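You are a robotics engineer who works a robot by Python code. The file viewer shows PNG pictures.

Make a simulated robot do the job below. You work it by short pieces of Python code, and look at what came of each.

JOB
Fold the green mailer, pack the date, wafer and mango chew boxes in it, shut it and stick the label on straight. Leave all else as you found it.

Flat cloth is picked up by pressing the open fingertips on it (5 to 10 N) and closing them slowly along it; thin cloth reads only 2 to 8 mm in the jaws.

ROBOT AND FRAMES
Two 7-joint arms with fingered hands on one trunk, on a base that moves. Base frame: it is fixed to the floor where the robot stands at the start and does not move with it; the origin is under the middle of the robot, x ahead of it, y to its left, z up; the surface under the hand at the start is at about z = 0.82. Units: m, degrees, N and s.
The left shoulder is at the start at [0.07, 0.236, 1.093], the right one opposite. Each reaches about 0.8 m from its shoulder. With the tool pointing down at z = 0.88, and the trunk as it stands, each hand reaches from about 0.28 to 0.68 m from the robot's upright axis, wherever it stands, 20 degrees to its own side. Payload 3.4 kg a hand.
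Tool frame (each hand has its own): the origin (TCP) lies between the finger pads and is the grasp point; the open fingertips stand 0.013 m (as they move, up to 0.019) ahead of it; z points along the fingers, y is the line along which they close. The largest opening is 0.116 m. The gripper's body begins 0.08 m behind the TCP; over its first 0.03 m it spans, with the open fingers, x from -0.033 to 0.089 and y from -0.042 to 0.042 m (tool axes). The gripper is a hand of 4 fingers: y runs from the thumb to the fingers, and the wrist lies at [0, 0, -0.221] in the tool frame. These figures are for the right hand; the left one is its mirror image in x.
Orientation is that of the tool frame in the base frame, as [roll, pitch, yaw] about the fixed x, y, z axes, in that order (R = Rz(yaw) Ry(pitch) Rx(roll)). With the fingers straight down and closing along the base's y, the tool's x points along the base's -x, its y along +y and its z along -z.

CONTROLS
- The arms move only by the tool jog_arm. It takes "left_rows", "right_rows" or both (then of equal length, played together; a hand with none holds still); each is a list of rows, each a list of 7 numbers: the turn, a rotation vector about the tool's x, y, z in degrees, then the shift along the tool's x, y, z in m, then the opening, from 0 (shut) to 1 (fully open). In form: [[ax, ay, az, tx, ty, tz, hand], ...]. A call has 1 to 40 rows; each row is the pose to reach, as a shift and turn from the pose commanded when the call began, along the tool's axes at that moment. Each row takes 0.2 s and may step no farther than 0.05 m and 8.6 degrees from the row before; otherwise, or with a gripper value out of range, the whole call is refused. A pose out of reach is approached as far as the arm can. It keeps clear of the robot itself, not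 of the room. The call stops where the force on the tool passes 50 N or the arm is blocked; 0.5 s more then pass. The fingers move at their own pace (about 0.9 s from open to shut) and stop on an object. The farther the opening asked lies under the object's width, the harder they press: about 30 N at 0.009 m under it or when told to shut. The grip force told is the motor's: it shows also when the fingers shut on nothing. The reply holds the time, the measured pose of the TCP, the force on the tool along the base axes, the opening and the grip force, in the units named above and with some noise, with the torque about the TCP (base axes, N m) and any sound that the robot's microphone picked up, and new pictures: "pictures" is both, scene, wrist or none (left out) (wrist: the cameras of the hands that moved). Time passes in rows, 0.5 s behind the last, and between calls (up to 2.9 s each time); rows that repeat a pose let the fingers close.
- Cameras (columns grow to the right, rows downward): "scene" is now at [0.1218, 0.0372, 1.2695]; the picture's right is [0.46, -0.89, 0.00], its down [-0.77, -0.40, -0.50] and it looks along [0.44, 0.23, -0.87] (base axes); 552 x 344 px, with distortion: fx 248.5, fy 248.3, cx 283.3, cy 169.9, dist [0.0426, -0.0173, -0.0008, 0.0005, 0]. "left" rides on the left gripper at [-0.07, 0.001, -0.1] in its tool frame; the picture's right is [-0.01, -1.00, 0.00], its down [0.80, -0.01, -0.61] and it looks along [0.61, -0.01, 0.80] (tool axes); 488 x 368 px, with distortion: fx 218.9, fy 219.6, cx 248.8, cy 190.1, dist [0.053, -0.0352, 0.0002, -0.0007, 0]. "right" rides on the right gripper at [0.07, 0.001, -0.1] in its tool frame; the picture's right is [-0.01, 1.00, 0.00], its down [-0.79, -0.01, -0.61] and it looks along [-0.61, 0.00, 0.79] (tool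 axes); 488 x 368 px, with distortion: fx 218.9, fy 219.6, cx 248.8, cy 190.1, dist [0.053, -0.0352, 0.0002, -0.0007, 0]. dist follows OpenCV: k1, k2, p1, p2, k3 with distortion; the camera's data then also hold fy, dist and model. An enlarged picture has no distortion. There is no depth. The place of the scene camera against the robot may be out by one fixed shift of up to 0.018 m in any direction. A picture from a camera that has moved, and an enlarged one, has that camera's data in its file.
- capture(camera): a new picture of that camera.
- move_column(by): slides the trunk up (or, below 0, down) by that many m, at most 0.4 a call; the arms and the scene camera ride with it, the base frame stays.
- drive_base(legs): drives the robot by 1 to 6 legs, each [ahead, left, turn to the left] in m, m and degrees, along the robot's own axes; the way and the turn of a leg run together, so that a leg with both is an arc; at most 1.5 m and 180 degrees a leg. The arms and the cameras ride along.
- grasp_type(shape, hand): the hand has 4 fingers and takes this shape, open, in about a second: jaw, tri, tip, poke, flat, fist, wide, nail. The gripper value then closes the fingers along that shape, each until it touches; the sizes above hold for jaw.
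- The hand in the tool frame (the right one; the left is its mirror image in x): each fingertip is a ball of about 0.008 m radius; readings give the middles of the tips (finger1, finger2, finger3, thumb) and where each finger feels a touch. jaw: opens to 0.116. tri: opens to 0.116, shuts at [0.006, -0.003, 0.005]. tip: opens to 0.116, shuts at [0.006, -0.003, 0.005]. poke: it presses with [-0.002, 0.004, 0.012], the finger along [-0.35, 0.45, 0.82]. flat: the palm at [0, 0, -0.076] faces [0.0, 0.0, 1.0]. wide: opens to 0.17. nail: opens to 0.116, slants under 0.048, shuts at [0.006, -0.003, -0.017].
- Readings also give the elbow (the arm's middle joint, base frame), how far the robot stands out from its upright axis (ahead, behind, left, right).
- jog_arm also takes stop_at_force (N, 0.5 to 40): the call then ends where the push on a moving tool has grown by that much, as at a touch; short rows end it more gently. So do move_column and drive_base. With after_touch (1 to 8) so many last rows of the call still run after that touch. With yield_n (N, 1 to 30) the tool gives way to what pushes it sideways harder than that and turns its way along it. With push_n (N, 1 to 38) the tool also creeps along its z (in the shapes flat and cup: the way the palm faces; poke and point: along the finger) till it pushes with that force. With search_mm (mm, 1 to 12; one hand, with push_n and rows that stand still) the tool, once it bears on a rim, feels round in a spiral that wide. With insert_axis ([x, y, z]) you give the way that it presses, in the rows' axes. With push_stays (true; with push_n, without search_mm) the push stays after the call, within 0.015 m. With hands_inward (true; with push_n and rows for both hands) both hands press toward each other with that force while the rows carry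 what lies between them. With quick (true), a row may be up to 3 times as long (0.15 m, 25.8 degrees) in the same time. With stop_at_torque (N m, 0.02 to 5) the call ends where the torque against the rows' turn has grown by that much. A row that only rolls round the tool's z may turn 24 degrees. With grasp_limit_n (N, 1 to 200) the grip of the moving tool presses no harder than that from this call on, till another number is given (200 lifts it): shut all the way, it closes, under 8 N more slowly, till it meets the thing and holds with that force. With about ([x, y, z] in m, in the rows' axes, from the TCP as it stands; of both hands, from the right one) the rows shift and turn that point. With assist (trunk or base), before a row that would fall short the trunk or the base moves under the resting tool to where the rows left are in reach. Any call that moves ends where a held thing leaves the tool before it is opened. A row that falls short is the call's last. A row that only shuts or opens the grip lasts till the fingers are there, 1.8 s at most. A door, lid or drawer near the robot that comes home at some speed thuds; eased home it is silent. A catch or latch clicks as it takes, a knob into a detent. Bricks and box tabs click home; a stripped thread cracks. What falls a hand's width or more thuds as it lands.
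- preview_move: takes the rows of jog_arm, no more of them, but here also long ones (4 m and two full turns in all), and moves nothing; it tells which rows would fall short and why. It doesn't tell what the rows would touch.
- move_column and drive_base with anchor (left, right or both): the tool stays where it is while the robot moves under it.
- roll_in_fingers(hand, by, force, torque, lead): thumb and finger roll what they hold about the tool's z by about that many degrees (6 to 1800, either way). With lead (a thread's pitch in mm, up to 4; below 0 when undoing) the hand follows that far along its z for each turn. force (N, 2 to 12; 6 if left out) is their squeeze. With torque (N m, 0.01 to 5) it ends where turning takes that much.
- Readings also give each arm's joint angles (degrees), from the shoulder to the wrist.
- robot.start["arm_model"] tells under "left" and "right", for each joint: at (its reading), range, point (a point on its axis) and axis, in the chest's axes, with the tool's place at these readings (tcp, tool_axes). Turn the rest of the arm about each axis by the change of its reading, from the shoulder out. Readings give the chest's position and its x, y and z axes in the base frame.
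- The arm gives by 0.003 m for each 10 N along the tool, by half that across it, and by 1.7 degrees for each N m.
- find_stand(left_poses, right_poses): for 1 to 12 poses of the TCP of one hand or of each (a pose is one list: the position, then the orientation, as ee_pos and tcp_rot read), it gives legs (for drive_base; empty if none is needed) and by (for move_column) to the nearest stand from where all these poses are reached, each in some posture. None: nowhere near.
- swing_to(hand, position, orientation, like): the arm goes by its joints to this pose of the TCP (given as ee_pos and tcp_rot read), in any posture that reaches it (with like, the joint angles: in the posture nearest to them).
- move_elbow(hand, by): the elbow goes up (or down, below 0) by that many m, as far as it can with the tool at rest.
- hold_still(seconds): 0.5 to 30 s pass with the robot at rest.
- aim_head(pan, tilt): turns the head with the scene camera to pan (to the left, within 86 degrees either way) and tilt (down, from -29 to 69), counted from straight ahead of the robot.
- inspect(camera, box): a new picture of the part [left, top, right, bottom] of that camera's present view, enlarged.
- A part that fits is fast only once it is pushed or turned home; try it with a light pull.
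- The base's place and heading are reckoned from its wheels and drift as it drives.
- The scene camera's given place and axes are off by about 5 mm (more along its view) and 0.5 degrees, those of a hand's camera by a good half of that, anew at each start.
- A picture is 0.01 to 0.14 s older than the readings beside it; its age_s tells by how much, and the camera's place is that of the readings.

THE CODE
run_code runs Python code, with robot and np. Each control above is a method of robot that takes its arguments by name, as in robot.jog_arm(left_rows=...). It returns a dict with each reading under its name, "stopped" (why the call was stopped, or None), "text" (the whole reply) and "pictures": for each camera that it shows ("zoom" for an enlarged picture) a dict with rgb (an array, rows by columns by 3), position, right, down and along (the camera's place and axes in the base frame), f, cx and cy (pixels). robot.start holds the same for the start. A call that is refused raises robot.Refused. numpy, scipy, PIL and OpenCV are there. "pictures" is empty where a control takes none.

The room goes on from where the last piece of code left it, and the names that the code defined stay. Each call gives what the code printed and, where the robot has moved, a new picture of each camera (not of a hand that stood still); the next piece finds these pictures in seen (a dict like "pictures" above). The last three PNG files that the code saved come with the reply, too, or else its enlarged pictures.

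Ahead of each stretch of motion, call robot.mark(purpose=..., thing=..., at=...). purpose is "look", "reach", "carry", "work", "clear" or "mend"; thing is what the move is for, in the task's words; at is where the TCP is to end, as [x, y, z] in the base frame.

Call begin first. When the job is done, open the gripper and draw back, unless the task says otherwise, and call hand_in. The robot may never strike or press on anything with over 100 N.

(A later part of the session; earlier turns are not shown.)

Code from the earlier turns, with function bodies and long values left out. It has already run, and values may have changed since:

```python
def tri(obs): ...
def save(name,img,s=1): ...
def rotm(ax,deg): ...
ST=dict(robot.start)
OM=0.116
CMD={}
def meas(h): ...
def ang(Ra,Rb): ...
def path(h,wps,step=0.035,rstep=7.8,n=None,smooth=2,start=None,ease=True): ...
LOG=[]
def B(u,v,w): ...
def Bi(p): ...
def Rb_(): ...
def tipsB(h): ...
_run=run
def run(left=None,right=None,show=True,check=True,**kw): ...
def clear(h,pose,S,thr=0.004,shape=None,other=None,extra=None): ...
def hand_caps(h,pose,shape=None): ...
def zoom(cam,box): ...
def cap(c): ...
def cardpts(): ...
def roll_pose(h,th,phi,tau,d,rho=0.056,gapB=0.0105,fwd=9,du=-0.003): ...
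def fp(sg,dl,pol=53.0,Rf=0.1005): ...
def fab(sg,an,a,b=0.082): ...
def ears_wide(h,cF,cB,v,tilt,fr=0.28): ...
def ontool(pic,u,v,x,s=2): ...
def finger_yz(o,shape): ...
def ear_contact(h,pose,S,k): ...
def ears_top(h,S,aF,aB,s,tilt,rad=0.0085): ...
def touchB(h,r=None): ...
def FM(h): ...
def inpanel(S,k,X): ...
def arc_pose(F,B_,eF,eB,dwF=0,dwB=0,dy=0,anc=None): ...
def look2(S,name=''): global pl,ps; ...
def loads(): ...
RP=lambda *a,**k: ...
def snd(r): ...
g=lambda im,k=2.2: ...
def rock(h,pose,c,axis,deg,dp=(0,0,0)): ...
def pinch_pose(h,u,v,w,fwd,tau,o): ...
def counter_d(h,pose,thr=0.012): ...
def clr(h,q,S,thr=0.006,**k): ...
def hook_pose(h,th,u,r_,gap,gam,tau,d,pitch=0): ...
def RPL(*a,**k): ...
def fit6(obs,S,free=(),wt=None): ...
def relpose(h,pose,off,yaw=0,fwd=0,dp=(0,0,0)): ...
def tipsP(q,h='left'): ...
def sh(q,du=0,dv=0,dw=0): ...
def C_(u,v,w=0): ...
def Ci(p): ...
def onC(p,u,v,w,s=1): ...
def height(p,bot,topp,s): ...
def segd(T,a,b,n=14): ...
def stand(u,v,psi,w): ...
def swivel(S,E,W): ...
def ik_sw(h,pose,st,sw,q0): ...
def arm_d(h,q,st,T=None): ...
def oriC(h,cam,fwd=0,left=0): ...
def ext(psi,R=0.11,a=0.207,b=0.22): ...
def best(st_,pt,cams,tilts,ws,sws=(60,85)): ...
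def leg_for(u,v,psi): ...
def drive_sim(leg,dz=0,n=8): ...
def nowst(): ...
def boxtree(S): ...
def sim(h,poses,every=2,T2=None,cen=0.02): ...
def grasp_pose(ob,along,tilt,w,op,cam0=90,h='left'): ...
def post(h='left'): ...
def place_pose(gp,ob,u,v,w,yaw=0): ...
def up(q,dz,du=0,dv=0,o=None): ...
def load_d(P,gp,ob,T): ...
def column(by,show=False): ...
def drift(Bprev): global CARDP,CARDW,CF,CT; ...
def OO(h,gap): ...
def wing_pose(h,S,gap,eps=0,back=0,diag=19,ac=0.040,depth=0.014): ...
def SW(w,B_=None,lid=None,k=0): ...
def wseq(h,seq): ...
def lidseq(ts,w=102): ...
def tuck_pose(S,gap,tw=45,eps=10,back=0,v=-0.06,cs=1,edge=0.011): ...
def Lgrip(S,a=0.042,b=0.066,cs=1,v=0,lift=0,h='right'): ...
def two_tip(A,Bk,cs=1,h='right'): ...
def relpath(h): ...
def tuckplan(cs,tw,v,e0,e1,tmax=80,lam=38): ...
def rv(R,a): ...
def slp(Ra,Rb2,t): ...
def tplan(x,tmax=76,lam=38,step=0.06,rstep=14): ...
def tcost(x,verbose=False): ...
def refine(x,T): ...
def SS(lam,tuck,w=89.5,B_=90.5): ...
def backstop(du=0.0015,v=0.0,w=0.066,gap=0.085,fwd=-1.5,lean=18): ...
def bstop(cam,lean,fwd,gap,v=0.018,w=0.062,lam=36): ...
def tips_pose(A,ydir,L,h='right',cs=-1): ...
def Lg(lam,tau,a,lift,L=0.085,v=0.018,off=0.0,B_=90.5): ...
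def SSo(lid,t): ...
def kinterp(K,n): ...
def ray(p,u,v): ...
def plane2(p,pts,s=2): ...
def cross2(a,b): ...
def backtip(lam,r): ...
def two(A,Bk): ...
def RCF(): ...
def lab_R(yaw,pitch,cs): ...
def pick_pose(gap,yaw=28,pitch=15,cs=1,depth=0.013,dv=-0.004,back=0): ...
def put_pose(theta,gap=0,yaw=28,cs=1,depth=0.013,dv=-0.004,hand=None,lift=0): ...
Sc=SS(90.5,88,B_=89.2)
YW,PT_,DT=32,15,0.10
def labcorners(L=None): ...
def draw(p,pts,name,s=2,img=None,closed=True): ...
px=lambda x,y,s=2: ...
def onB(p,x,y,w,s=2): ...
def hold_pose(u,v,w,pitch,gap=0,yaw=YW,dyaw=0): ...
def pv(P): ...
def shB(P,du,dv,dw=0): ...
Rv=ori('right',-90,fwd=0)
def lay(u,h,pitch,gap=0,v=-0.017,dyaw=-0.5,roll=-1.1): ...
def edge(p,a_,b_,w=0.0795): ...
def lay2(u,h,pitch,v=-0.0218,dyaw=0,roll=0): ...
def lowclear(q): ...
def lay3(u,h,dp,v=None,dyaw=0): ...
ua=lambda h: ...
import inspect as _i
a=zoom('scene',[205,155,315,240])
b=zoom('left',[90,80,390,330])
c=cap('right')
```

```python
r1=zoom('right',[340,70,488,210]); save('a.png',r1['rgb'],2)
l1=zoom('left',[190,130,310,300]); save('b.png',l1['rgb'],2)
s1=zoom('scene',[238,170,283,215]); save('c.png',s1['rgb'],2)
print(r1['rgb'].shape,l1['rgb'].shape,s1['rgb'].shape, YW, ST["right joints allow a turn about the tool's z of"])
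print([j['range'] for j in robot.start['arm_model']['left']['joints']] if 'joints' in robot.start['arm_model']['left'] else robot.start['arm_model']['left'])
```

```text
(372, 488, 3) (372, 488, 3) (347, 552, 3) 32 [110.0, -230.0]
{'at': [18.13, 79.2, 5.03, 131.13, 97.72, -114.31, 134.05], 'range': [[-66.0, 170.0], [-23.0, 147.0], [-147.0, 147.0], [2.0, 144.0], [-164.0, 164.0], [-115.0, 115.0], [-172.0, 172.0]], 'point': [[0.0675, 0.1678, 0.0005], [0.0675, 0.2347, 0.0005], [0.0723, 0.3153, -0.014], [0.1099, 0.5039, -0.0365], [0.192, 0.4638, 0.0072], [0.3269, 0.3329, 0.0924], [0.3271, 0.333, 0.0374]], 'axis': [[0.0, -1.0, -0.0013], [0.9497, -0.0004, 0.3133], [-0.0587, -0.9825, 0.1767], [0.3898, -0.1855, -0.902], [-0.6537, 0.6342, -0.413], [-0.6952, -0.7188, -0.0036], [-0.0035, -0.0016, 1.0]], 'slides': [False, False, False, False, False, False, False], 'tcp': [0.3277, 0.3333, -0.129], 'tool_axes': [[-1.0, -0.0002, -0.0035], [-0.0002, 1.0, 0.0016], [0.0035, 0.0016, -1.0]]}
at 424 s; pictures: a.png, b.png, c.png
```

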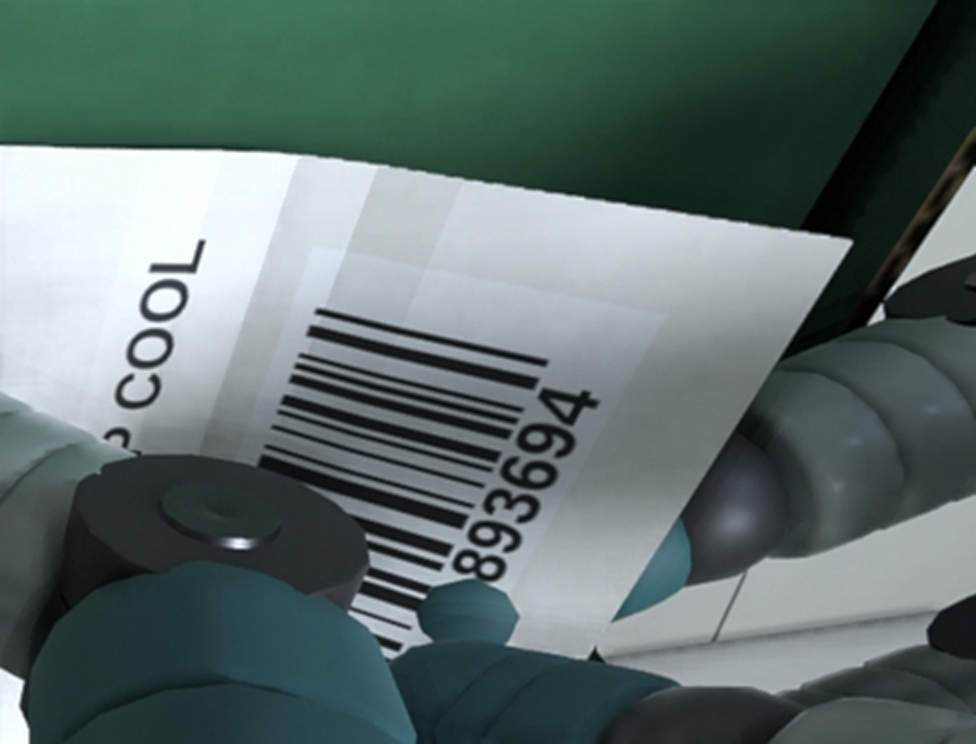

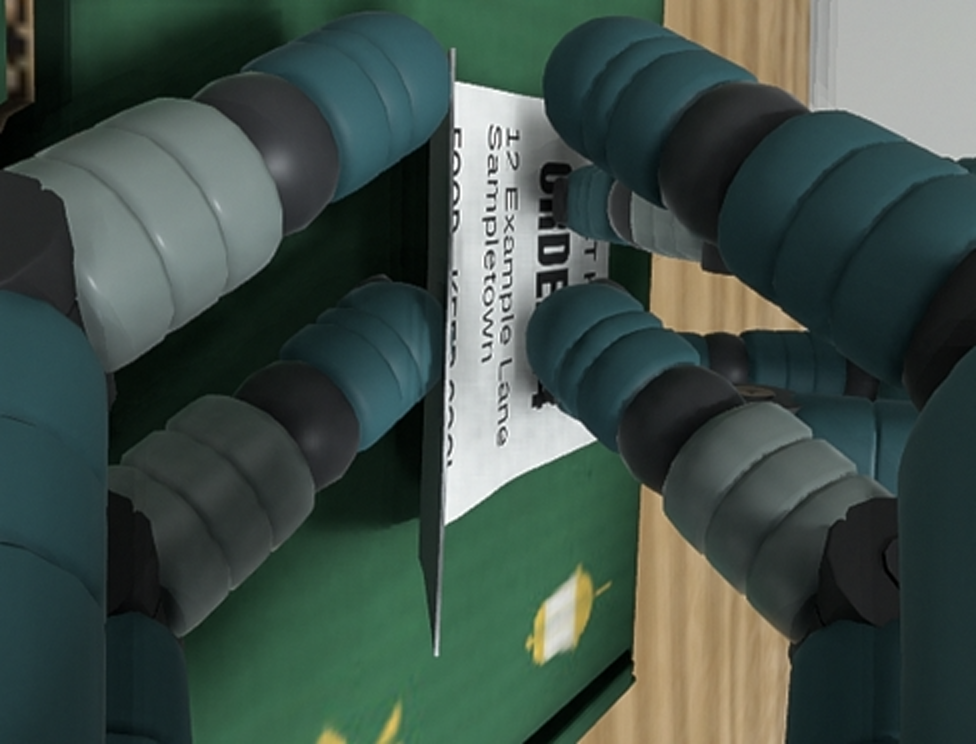

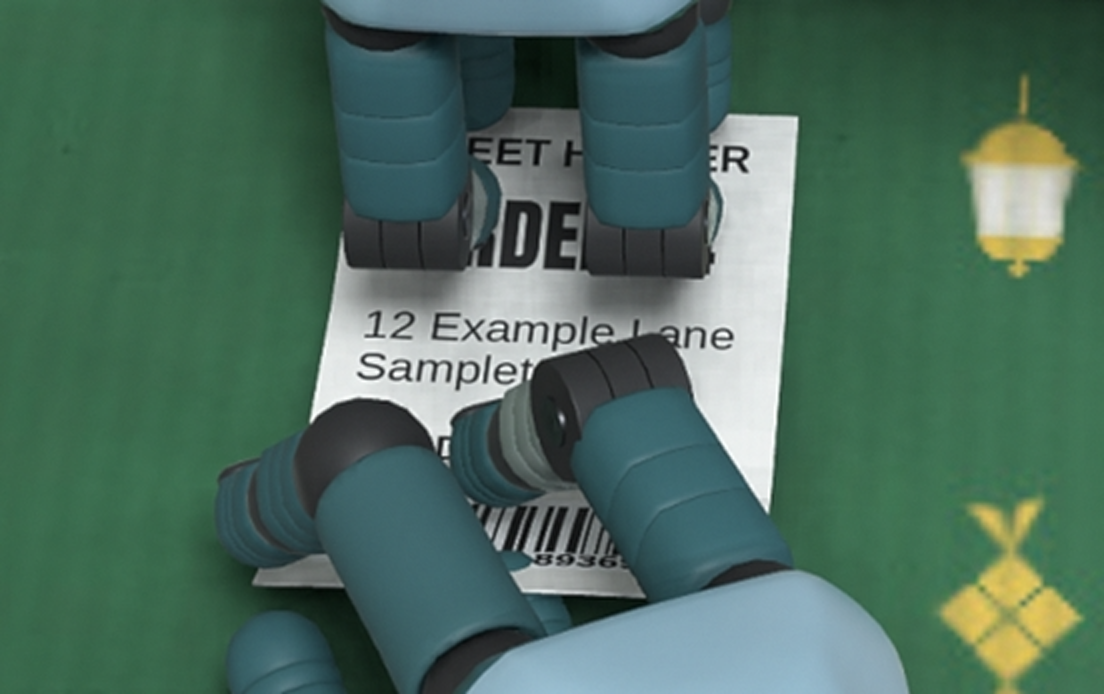

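```python
X,res=tri([(r1,*px(852,240)),(l1,*px(436,656))]); print('near-right corner',Bi(X).round(4),res.round(4))
X,res=tri([(s1,*px(252,585)),(l1,*px(453,48))]); print('near-left corner',Bi(X).round(4),res.round(4))
X,res=tri([(r1,*px(467,615)),(s1,*px(505,563))]); print('blob',Bi(X).round(4),res.round(4))
for nm,p_,xy in [('hinge r cam',r1,(305,155)),('hinge r cam2',r1,(378,166)),('far right',s1,(798,116)),('right edge',s1,(771,505)),('left edge',s1,(311,420))]:
    print(nm,np.round(onB(p_,*xy,0.080),4))
print('CMD',Bi(CMD['left'][0]).round(4),CMD['left'][2]*0.17)
for k,v in list(globals().items()):
    if isinstance(v,list) and len(v)>2 and isinstance(v[0],tuple) and len(v[0])==3 and isinstance(v[0][1],np.ndarray) and v[0][1].shape==(3,3):
        if np.linalg.norm(v[0][0]-CMD['left'][0])<0.02: 
            print(k,len(v)); print([(Bi(q[0]).round(4).tolist(),round(q[2]*0.17,4)) for q in v])
```

```text
near-right corner [-0.0577 -0.0562  0.1089] [0.0026 0.0026]
near-left corner [-0.0578  0.0224  0.1096] [0.0012 0.0012]
blob [-0.0505 -0.0175  0.1031] [0.0013 0.0013]
hinge r cam [-0.032  -0.0572  0.08  ]
hinge r cam2 [-0.0395 -0.0561  0.08  ]
far right [ 0.049  -0.0565  0.08  ]
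right edge [-0.0267 -0.0558  0.08  ]
left edge [-0.0135  0.0214  0.08  ]
CMD [-0.0572 -0.0031  0.1139] 0.01
PL 8
[([-0.0512, -0.0026, 0.1146], 0.007), ([-0.0507, -0.0025, 0.1155], 0.01), ([-0.0547, -0.0025, 0.1155], 0.01), ([-0.0587, -0.0025, 0.1155], 0.01), ([-0.0627, -0.0025, 0.1155], 0.01), ([-0.0667, -0.0025, 0.1155], 0.01), ([-0.0707, -0.0025, 0.1155], 0.01), ([-0.0747, -0.0025, 0.1155], 0.01)]
at 424 s; pictures: none, as the robot has not moved
```

```python
c2=B(*tipsB('left')[1]); q0=CMD['left']
def peel(deg,axis,d=(-0.004,0,-0.0066)):
    return rock('left',q0,c2,axis,deg,Rb_()@np.array(d))
xt=Rb_().T@q0[1][:,0]
for nm,ax in [('v',[0,1,0]),('x',-xt)]:
    for deg in (15,25,35):
        q1=peel(deg,ax); q2=sh(q1,-0.018,0,0)
        P=path('left',[q1,q2],step=0.005,rstep=4)
        print(nm,deg,len(P),pv(P)); print('   ',clear('left',q1,Sc,0.004,other=hand_caps('right',CMD['right'])), '|', (Rb_().T@q1[1][:,2]).round(2))
```

```text
v 15 9 every row is in reach
    f2tip/lid:1.7 f2dist/lid:3.0 | [ 0.57  0.52 -0.64]
v 25 11 every row is in reach
    f2tip/lid:1.6 f3prox/OTHER f1prox:7.6 f3dist/OTHER f1prox:8.7 | [ 0.45  0.52 -0.73]
v 35 14 left hand would fall short: row 11, 12, 13, 14 (row 11: the arm would meet the robot's body; short by 0.005 m and 1.0 degrees; another posture of the 
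    f3prox/OTHER f1prox:-3.3 f3dist/OTHER f1prox:-0.5 f2tip/lid:1.5 f3dist/OTHER f1dist:3.3 f3prox/OTHER f1dist:4.3 thprox/OTHER f2prox:9.3 | [ 0.31  0.52 -0.79]
x 15 9 every row is in reach
    f2tip/lid:1.6 f2dist/lid:3.1 | [ 0.55  0.5  -0.67]
x 25 11 every row is in reach
    f2tip/lid:1.5 | [ 0.42  0.46 -0.78]
x 35 14 every row is in reach
    f2tip/lid:1.4 f3prox/OTHER f1prox:6.2 f3prox/OTHER f2prox:7.2 f3dist/OTHER f2prox:7.9 f3dist/OTHER f1prox:9.0 | [ 0.27  0.42 -0.87]
at 424 s; pictures: scene
```

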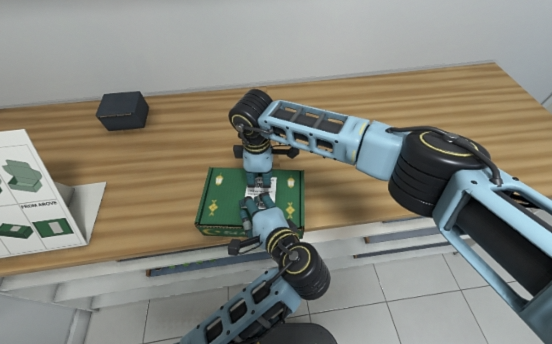

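```python
q1=peel(27,-xt,(-0.004,0,-0.0058)); q2=sh(q1,-0.019,0,0.0005)
P=path('left',[q1,q2],step=0.004,rstep=4)
print(len(P),pv(P),clear('left',q1,Sc,0.004,other=hand_caps('right',CMD['right'])))
robot.mark(purpose='mend',thing='label clinging to the fingertip',at=q2[0].round(3).tolist())
r=run(left=P,stop_at_force=6)
print(r['stopped']); print(tipsB('left').round(4)); print(touchB('left'),touchB('right')); print(FM('left'),FM('right'), r.get('heard'))
print('turned',ang(meas('left')[1],q0[1]))
r1=zoom('right',[200,60,488,260]); save('a.png',r1['rgb'],2)
l1=zoom('left',[130,110,330,320]); save('b.png',l1['rgb'],2)
s1=zoom('scene',[215,160,305,235]); save('c.png',s1['rgb'],2)
```

```text
13 every row is in reach f2tip/lid:2.2
t=426.6 stopped=stopped in row 11 (left hand): the force on the tool changed by as much as was asked; the commanded pose now lies on the row's line, as far along as the tool got
 left: p=[0.2947, -0.0064, 0.9266] rpy=[-146.7, 15.9, -56.7] F=[0.2, 0.4, 0.0] M=[0.06, -0.02, 0.01] open=0.0108 grip=0.1 q=[0.8, -7.1, -44.7, 108.2, -44.0, -108.9, -131.8] elb=[-0.0153, 0.0498, 1.0098]
 right: p=[0.3939, -0.0143, 0.9141] rpy=[180.0, -0.2, -84.0] F=[-0.7, -0.8, 8.6] M=[0.0, -0.08, -0.02] open=0.0049 grip=0.1 q=[68.9, -2.9, -86.0, 58.3, -110.8, 83.3, 64.3] elb=[0.2658, -0.2886, 1.1813]
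 left_touch: [None, [0.0185, 0.007, 0.0011], None, None]
 right_still pressing with: 10
 right_touch: [[0.0167, 0.0121, 0.0142], None, [-0.0185, -0.0123, 0.0144], [0.0155, -0.0124, 0.0143]]
 left joints allow a turn about the tool's z of: [50.0, 0.0]
 stopped in row 11 (left hand): the force on the tool changed by as much as was asked; the commanded pose now lies on the row's line, as far along as the tool got
  err left [0. 0. 0.] 0.0
stopped in row 11 (left hand): the force on the tool changed by as much as was asked; the commanded pose now lies on the row's line, as far along as the tool got
[[-0.0783  0.0154  0.1008]
 [-0.0619 -0.0178  0.0917]
 [-0.0407 -0.0108  0.1052]
 [-0.0568  0.0217  0.1161]]
[None, array([-0.0585, -0.0169,  0.097 ]), None, None] [array([ 0.0243, -0.0348,  0.08  ]), None, array([0.0487, 0.0004, 0.0796]), array([ 0.0488, -0.0336,  0.0799])]
(array([0.2, 0.4, 0. ]), array([ 0.06, -0.03,  0.01])) (array([-0.8, -0.7,  8.6]), array([-0.01, -0.08, -0.02])) None
turned 27.37303298429561
at 427 s; pictures: scene, left, a.png, b.png, c.png
```

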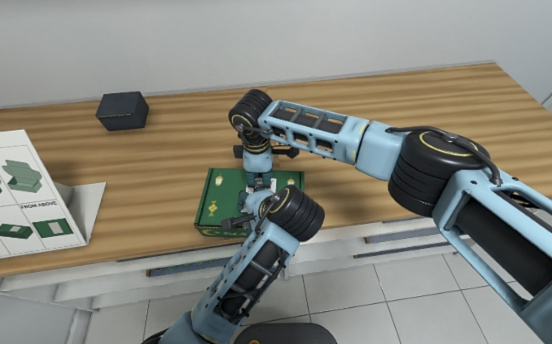

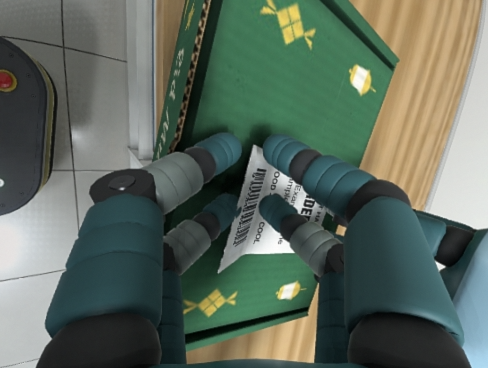

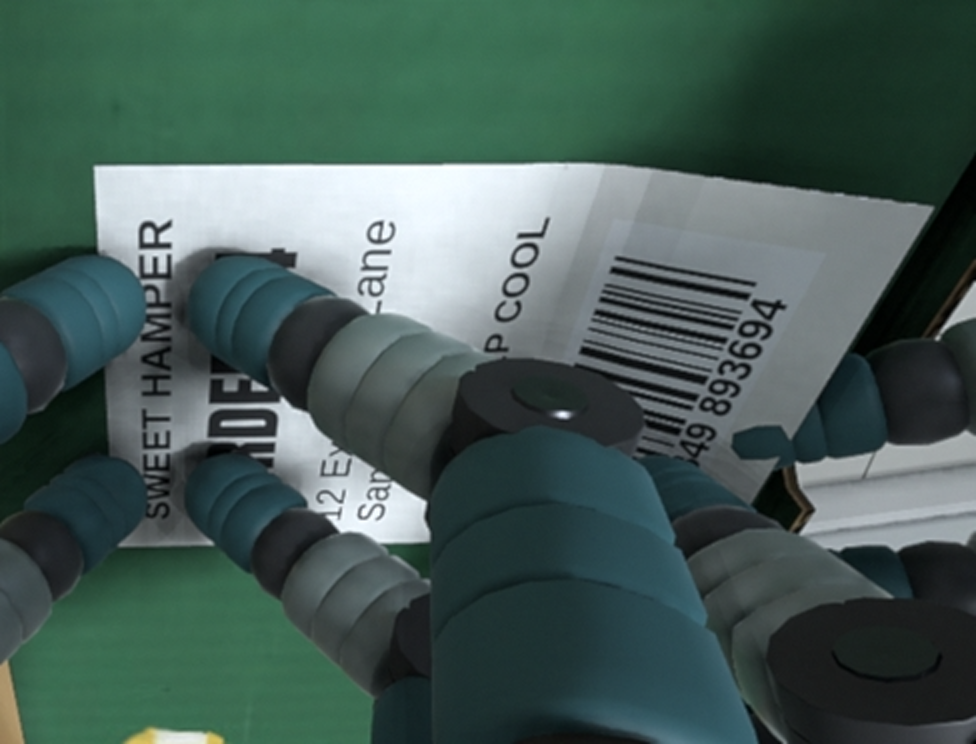

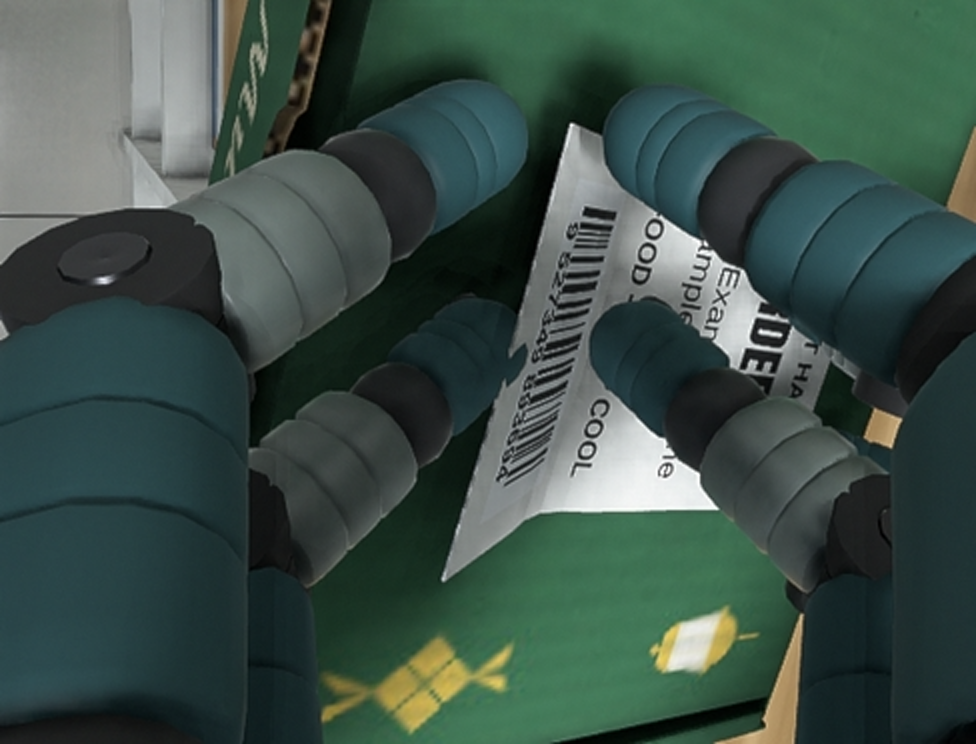

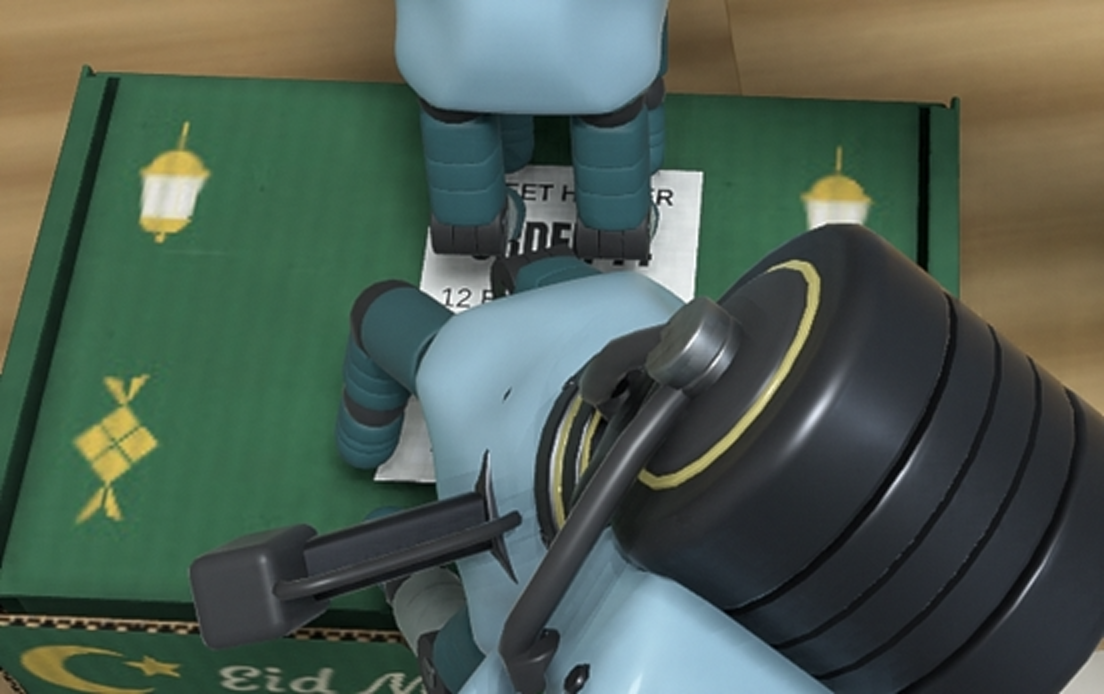

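```python
s2=zoom('scene',[185,158,312,243]); save('a.png',s2['rgb'],2)
print('far right',onB(s1,702,171,0.080).round(4),'near left',Bi(tri([(s1,*px(374,479)),(l1,*px(570,123))])[0]).round(4),'near right',Bi(tri([(r1,*px(934,207)),(l1,*px(443,581))])[0]).round(4))
print('rcam far right',onB(r1,95,166,0.080).round(4),'hinge',onB(r1,605,164,0.080).round(4))
print('box back-left',onB(s1,88,68,0.0795).round(4),'back-right',onB(s1,957,99,0.0795).round(4))
q0=CMD['left']
for d in [(-0.022,0,0),(-0.03,0,0),(-0.022,0.005,0),(-0.022,0,0.004)]:
    P=path('left',[sh(q0,*d)],step=0.004); print(d,len(P),pv(P),clear('left',P[-1],Sc,0.004))
```

```text
far right [ 0.0467 -0.0561  0.08  ] near left [-0.0617  0.0231  0.1005] near right [-0.0621 -0.0564  0.0996]
rcam far right [ 0.0458 -0.0596  0.08  ] hinge [-0.0309 -0.0591  0.08  ]
box back-left [0.0778 0.1296 0.0795] back-right [ 0.0746 -0.1304  0.0795]
(-0.022, 0, 0) 7 every row is in reach f2tip/F:2.5
(-0.03, 0, 0) 9 every row is in reach f2tip/F:3.3
(-0.022, 0.005, 0) 7 every row is in reach f2tip/F:2.5
(-0.022, 0, 0.004) 7 every row is in reach
at 427 s; pictures: scene, a.png
```

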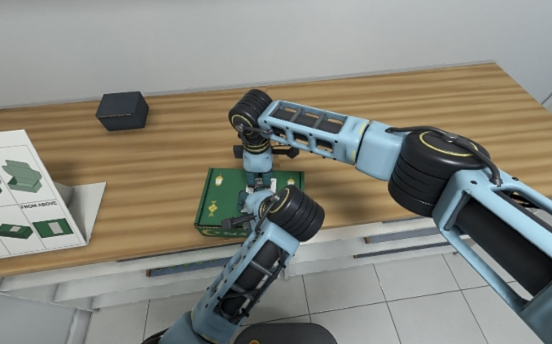

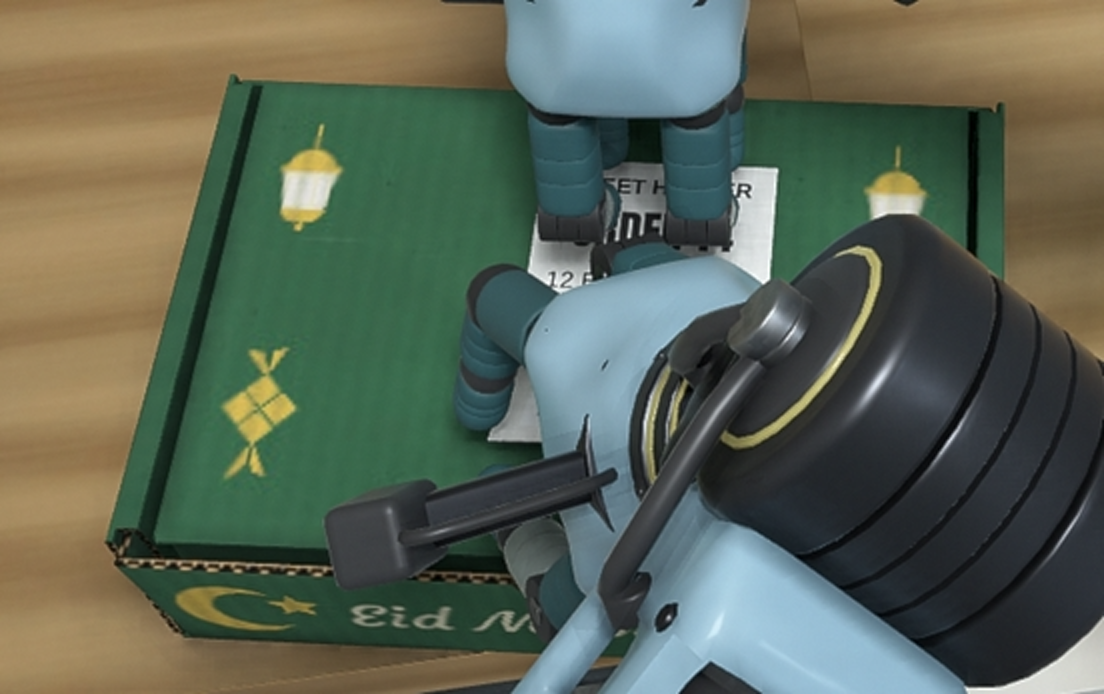

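```python
pr_,Rr_=meas('right'); 
qr=rock('right',(pr_,Rr_,CMD['right'][2]),B(0.036,-0.018,0.080),[0,1,0],-2.0)
print('cmd vs meas',((CMD['right'][0]-pr_)*1000).round(1), CMD['right'][2]*OM)
qr=rock('right',CMD['right'],B(0.036,-0.018,0.080),[0,1,0],-2.0)
robot.mark(purpose='work',thing='label (hold it down on the lid)',at=qr[0].round(3).tolist())
r=run(right=[qr]*4,push_n=18,push_stays=True)
print(touchB('right'),FM('right'))
q0=CMD['left']; q2=sh(q0,-0.022,0,0.001)
P=path('left',[q2],step=0.004)
robot.mark(purpose='mend',thing='label clinging to the fingertip',at=q2[0].round(3).tolist())
r=run(left=P,stop_at_force=15)
print(r['stopped']); print(tipsB('left').round(4)); print(touchB('left'),touchB('right')); print(FM('left'),FM('right'), r.get('heard'))
r1=zoom('right',[200,60,488,260]); save('a.png',r1['rgb'],2)
l1=zoom('left',[130,110,330,320]); save('b.png',l1['rgb'],2)
s1=zoom('scene',[215,160,305,235]); save('c.png',s1['rgb'],2)
```

```text
cmd vs meas [-0.  -0.3 -3.3] 0.006
t=428.0 stopped=None
 left: p=[0.2964, -0.0056, 0.9259] rpy=[-146.7, 15.9, -56.7] F=[0.3, 1.5, -0.2] M=[0.03, -0.02, 0.01] open=0.0108 grip=0.1 q=[0.8, -7.1, -44.8, 108.2, -44.1, -109.0, -131.8] elb=[-0.0153, 0.0498, 1.0098]
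 right: p=[0.3961, -0.015, 0.9133] rpy=[-177.8, 0.2, -84.2] F=[3.2, 0.5, 14.7] M=[0.03, -0.15, -0.06] open=0.0058 grip=2.2 q=[68.7, -1.7, -86.7, 60.9, -112.5, 82.0, 66.3] elb=[0.2636, -0.2955, 1.1818]
 left_mean force: [-0.01, 1.11, -0.12]
 left_touch: [None, [0.0193, 0.006, 0.0016], None, None]
 right_mean force: [0.55, 0.06, 14.83]
 right_still pressing with: 18
 right_touch: [None, None, [-0.0192, -0.0071, 0.0109], [0.0205, -0.0063, 0.0112]]
 right joints allow a turn about the tool's z of: [110.0, -240.0]
  err right [0.4 0.1 4.4] 0.0
[None, None, array([0.0461, 0.0002, 0.0827]), array([ 0.0452, -0.0395,  0.0823])] (array([ 3.2,  0.2, 14.7]), array([ 0.01, -0.15, -0.06]))
t=431.0 stopped=None
 left: p=[0.2731, -0.0096, 0.9282] rpy=[-146.5, 15.8, -56.8] F=[-0.8, -0.4, 0.2] M=[0.04, 0.0, 0.02] open=0.0109 grip=0.0 q=[-3.0, -6.4, -46.6, 111.6, -46.5, -109.5, -131.5] elb=[-0.0385, 0.0494, 1.0065]
 right: p=[0.3958, -0.0151, 0.9129] rpy=[-177.8, 0.2, -84.2] F=[3.8, 0.4, 16.6] M=[0.19, -0.1, -0.11] open=0.0088 grip=6.3 q=[68.7, -1.9, -86.8, 60.5, -112.5, 81.9, 66.1] elb=[0.268, -0.2901, 1.1825]
 right_still pressing with: 18
 right_touch: [[0.0184, 0.0039, 0.0089], [-0.0184, 0.0037, 0.0093], [-0.0186, -0.008, 0.0108], [0.0193, -0.0057, 0.0074]]
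 left joints allow a turn about the tool's z of: [40.0, 0.0]
  err left [ 0.3 -0.9  0.6] 0.3
None
[[-0.1001  0.0145  0.1023]
 [-0.0837 -0.0187  0.0933]
 [-0.0626 -0.0118  0.1069]
 [-0.0786  0.0208  0.1177]]
[None, None, None, None] [array([ 0.0346, -0.0374,  0.0838]), array([ 0.035 , -0.0006,  0.0835]), array([ 0.0467, -0.0005,  0.0825]), array([ 0.0441, -0.0384,  0.0857])]
(array([-0.8, -0.3,  0.2]), array([ 0.04, -0.  ,  0.02])) (array([ 3.8, -0. , 16.6]), array([ 0.18, -0.12, -0.11])) None
at 431 s; pictures: scene, right, left, a.png, b.png, c.png
```

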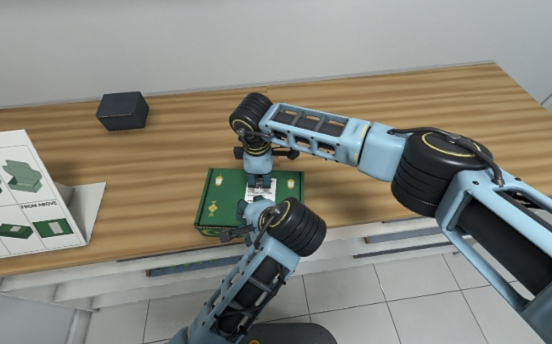

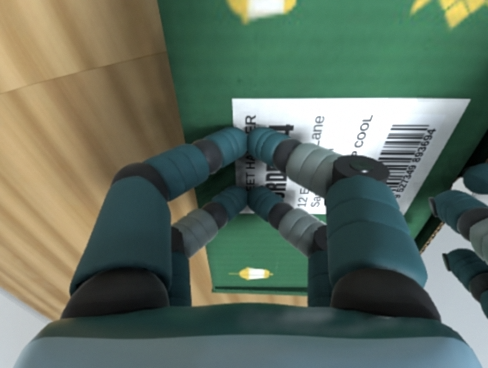

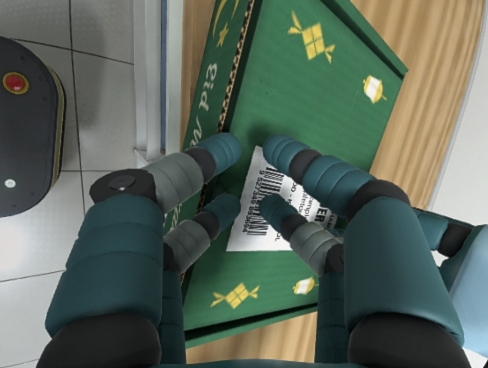

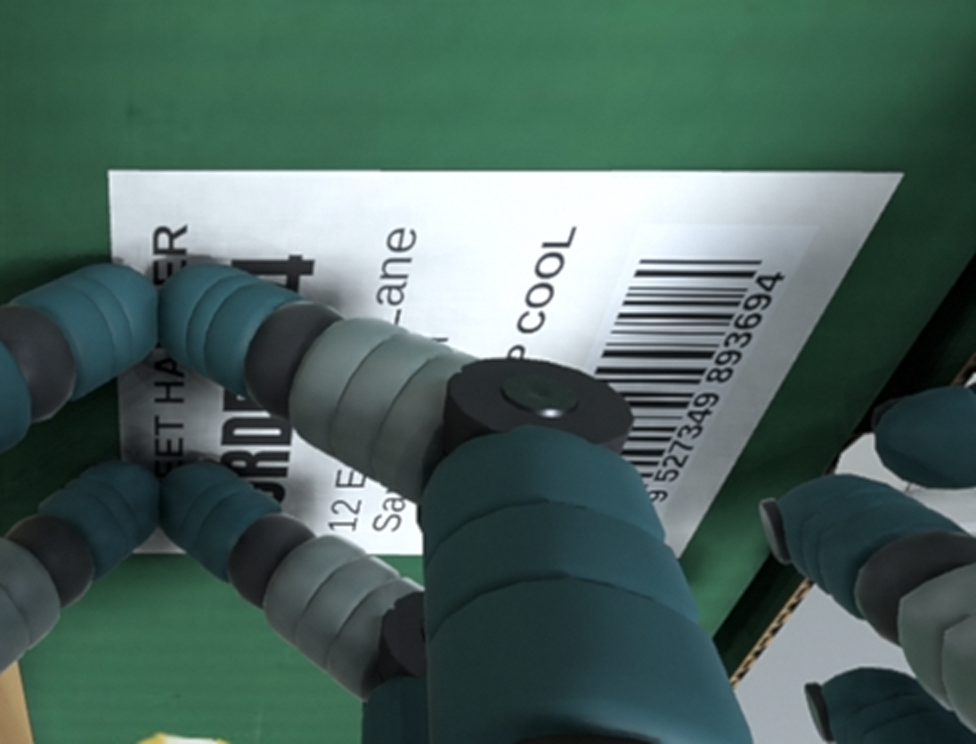

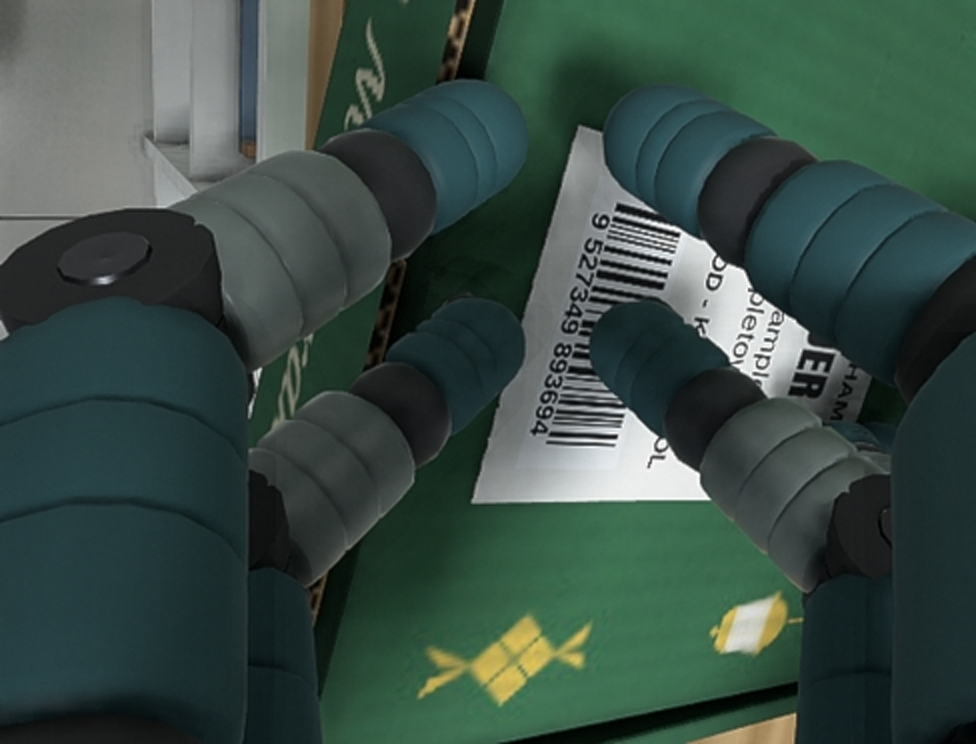

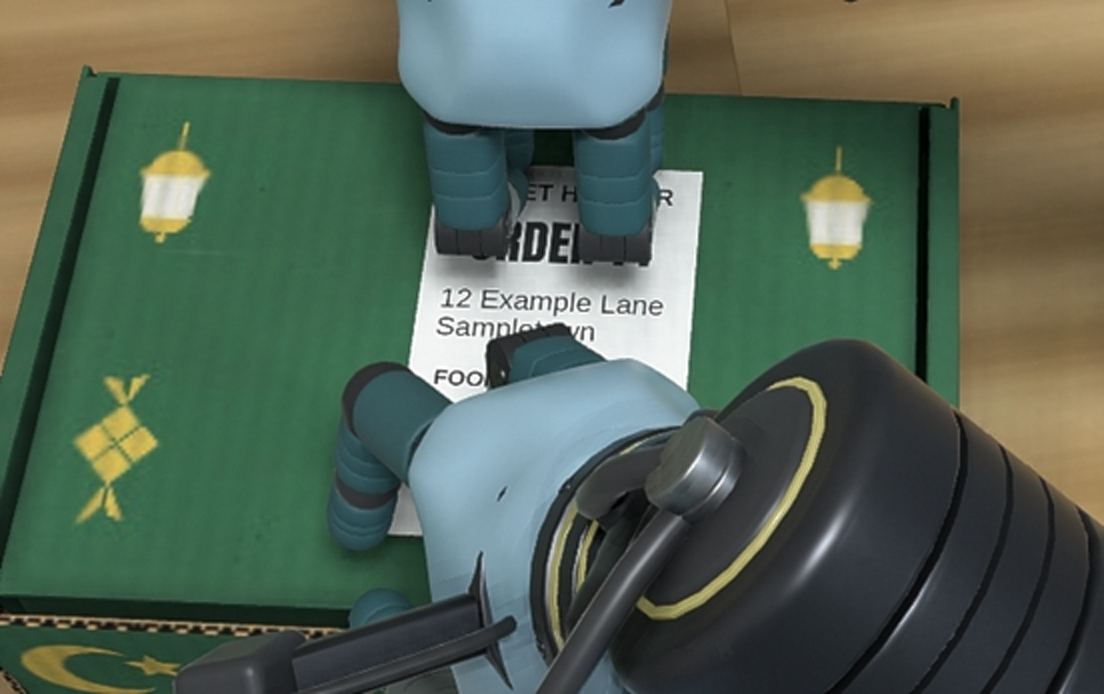

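```python
print('far right',onB(s1,703,171,0.080).round(4),'rcam FR',onB(r1,108,170,0.080).round(4),'rcam NR',onB(r1,904,174,0.080).round(4),'lcam NR',onB(l1,472,503,0.080).round(4),'lcam NL',onB(l1,580,125,0.080).round(4),'scene NL',onB(s1,388,534,0.080).round(4))
rest=(B(-0.01,0.22,0.165), Rb_()@rotm([0,1,0],33)@lab_R(8,0,1), OO('left',0.09))
q0=CMD['left']
mid=(sh(q0,0.0,0.035,0.03)[0],slp(q0[1],rest[1],0.15),OO('left',0.02))
PLw=path('left',[mid,rest],step=0.03,rstep=6)
print(len(PLw),pv(PLw))
for q in PLw: print(Bi(q[0]).round(3),clear('left',q,Sc,0.008,other=hand_caps('right',CMD['right'])))
o=sim('left',PLw,every=3)
for gp in (0.006,0.02,0.04): print(gp,finger_yz(OO('right',gp),'jaw'))
print(ST['right_fingertips'])
```

```text
far right [ 0.0464 -0.0565  0.08  ] rcam FR [ 0.0462 -0.0587  0.08  ] rcam NR [-0.0683 -0.0577  0.08  ] lcam NR [-0.0682 -0.0538  0.08  ] lcam NL [-0.0667  0.0233  0.08  ] scene NL [-0.069   0.0206  0.08  ]
10 every row is in reach
[-0.083  0.01   0.116] 
[-0.083  0.031  0.134] 
[-0.075  0.055  0.141] 
[-0.065  0.081  0.144] 
[-0.055  0.106  0.148] 
[-0.045  0.132  0.152] 
[-0.035  0.157  0.156] 
[-0.025  0.183  0.159] 
[-0.015  0.208  0.163] 
[-0.01   0.22   0.165] 
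0 [-0.051  0.016  0.116] [-10, -11, -42, 115, -53, -103, -139] e 0 sw -16 card [436, 446, 507, 392] 
3 [-0.019  0.081  0.144] [-12, 6, -35, 132, -40, -96, -143] e 0 sw -2 card [389, 398, 434, 328] 
6 [0.026 0.15  0.156] [-13, 37, -25, 139, -16, -80, -131] e 0 sw 34 card [341, 329, 343, 250] 
9 [0.063 0.207 0.165] [-24, 60, -11, 136, -7, -56, -117] e 0 sw 67 card [373, 277, 267, 174] 
0.006 (array([ 0.03 , -0.082]), array([ 0.0405, -0.0341]), array([0.011, 0.005]))
0.02 (array([ 0.03 , -0.082]), array([ 0.0455, -0.0355]), array([0.018, 0.005]))
0.04 (array([ 0.03 , -0.082]), array([ 0.0515, -0.038 ]), array([0.028, 0.005]))
[[0.0195, 0.0063, 0.0015], [-0.019, 0.006, 0.0007], [-0.0189, -0.0076, 0.0031], [0.0178, -0.0081, 0.0035]]
at 431 s; pictures: scene
```

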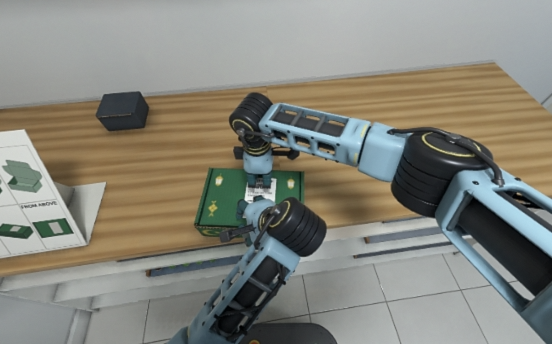

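```python
Rv0=Rv
qup=(B(0.034,-0.020,0.103),Rv0,OO('right',0.008))
PR=path('right',[qup],n=5)
PRp=[CMD['right']]*0+PR
robot.mark(purpose='clear',thing='label',at=rest[0].round(3).tolist())
r=run(left=PLw,right=PRp)
print(tipsB('right').round(4),touchB('right'),FM('right'),r.get('heard'))
r1=zoom('right',[200,60,488,260]); save('a.png',r1['rgb'],2)
l1=cap('left'); save('b.png',l1['rgb'],2)
s1=zoom('scene',[185,158,312,243]); save('c.png',s1['rgb'],2)
```

```text
t=434.2 stopped=None
 left: p=[0.3246, 0.217, 0.9878] rpy=[-122.7, 4.4, -77.3] F=[-0.2, -0.2, 0.2] M=[0.0, -0.04, -0.03] open=0.091 grip=0.1 q=[-27.6, 31.0, 0.2, 137.3, -2.9, -54.5, -149.0] elb=[-0.1536, 0.2242, 1.0587]
 right: p=[0.3903, -0.0144, 0.9182] rpy=[179.7, -0.4, -83.9] F=[0.5, -0.3, 0.0] M=[0.02, -0.02, -0.02] open=0.009 grip=0.1 q=[69.2, -2.1, -85.9, 60.3, -110.4, 84.2, 65.1] elb=[0.2674, -0.2913, 1.1834]
 left joints allow a turn about the tool's z of: [70.0, -80.0]
 right joints allow a turn about the tool's z of: [110.0, -230.0]
  err left [ 1.8 -0.6  2.8] 0.1
  err right [-1.4  2.1 -4.8] 0.5
[[ 0.0209 -0.0369  0.0947]
 [ 0.0209  0.0009  0.0924]
 [ 0.0445  0.0005  0.0942]
 [ 0.0452 -0.037   0.0943]] [None, None, None, None] (array([ 0.5, -0.4,  0. ]), array([ 0.02, -0.02, -0.02])) None
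at 434 s; pictures: scene, right, left, a.png, b.png, c.png
```

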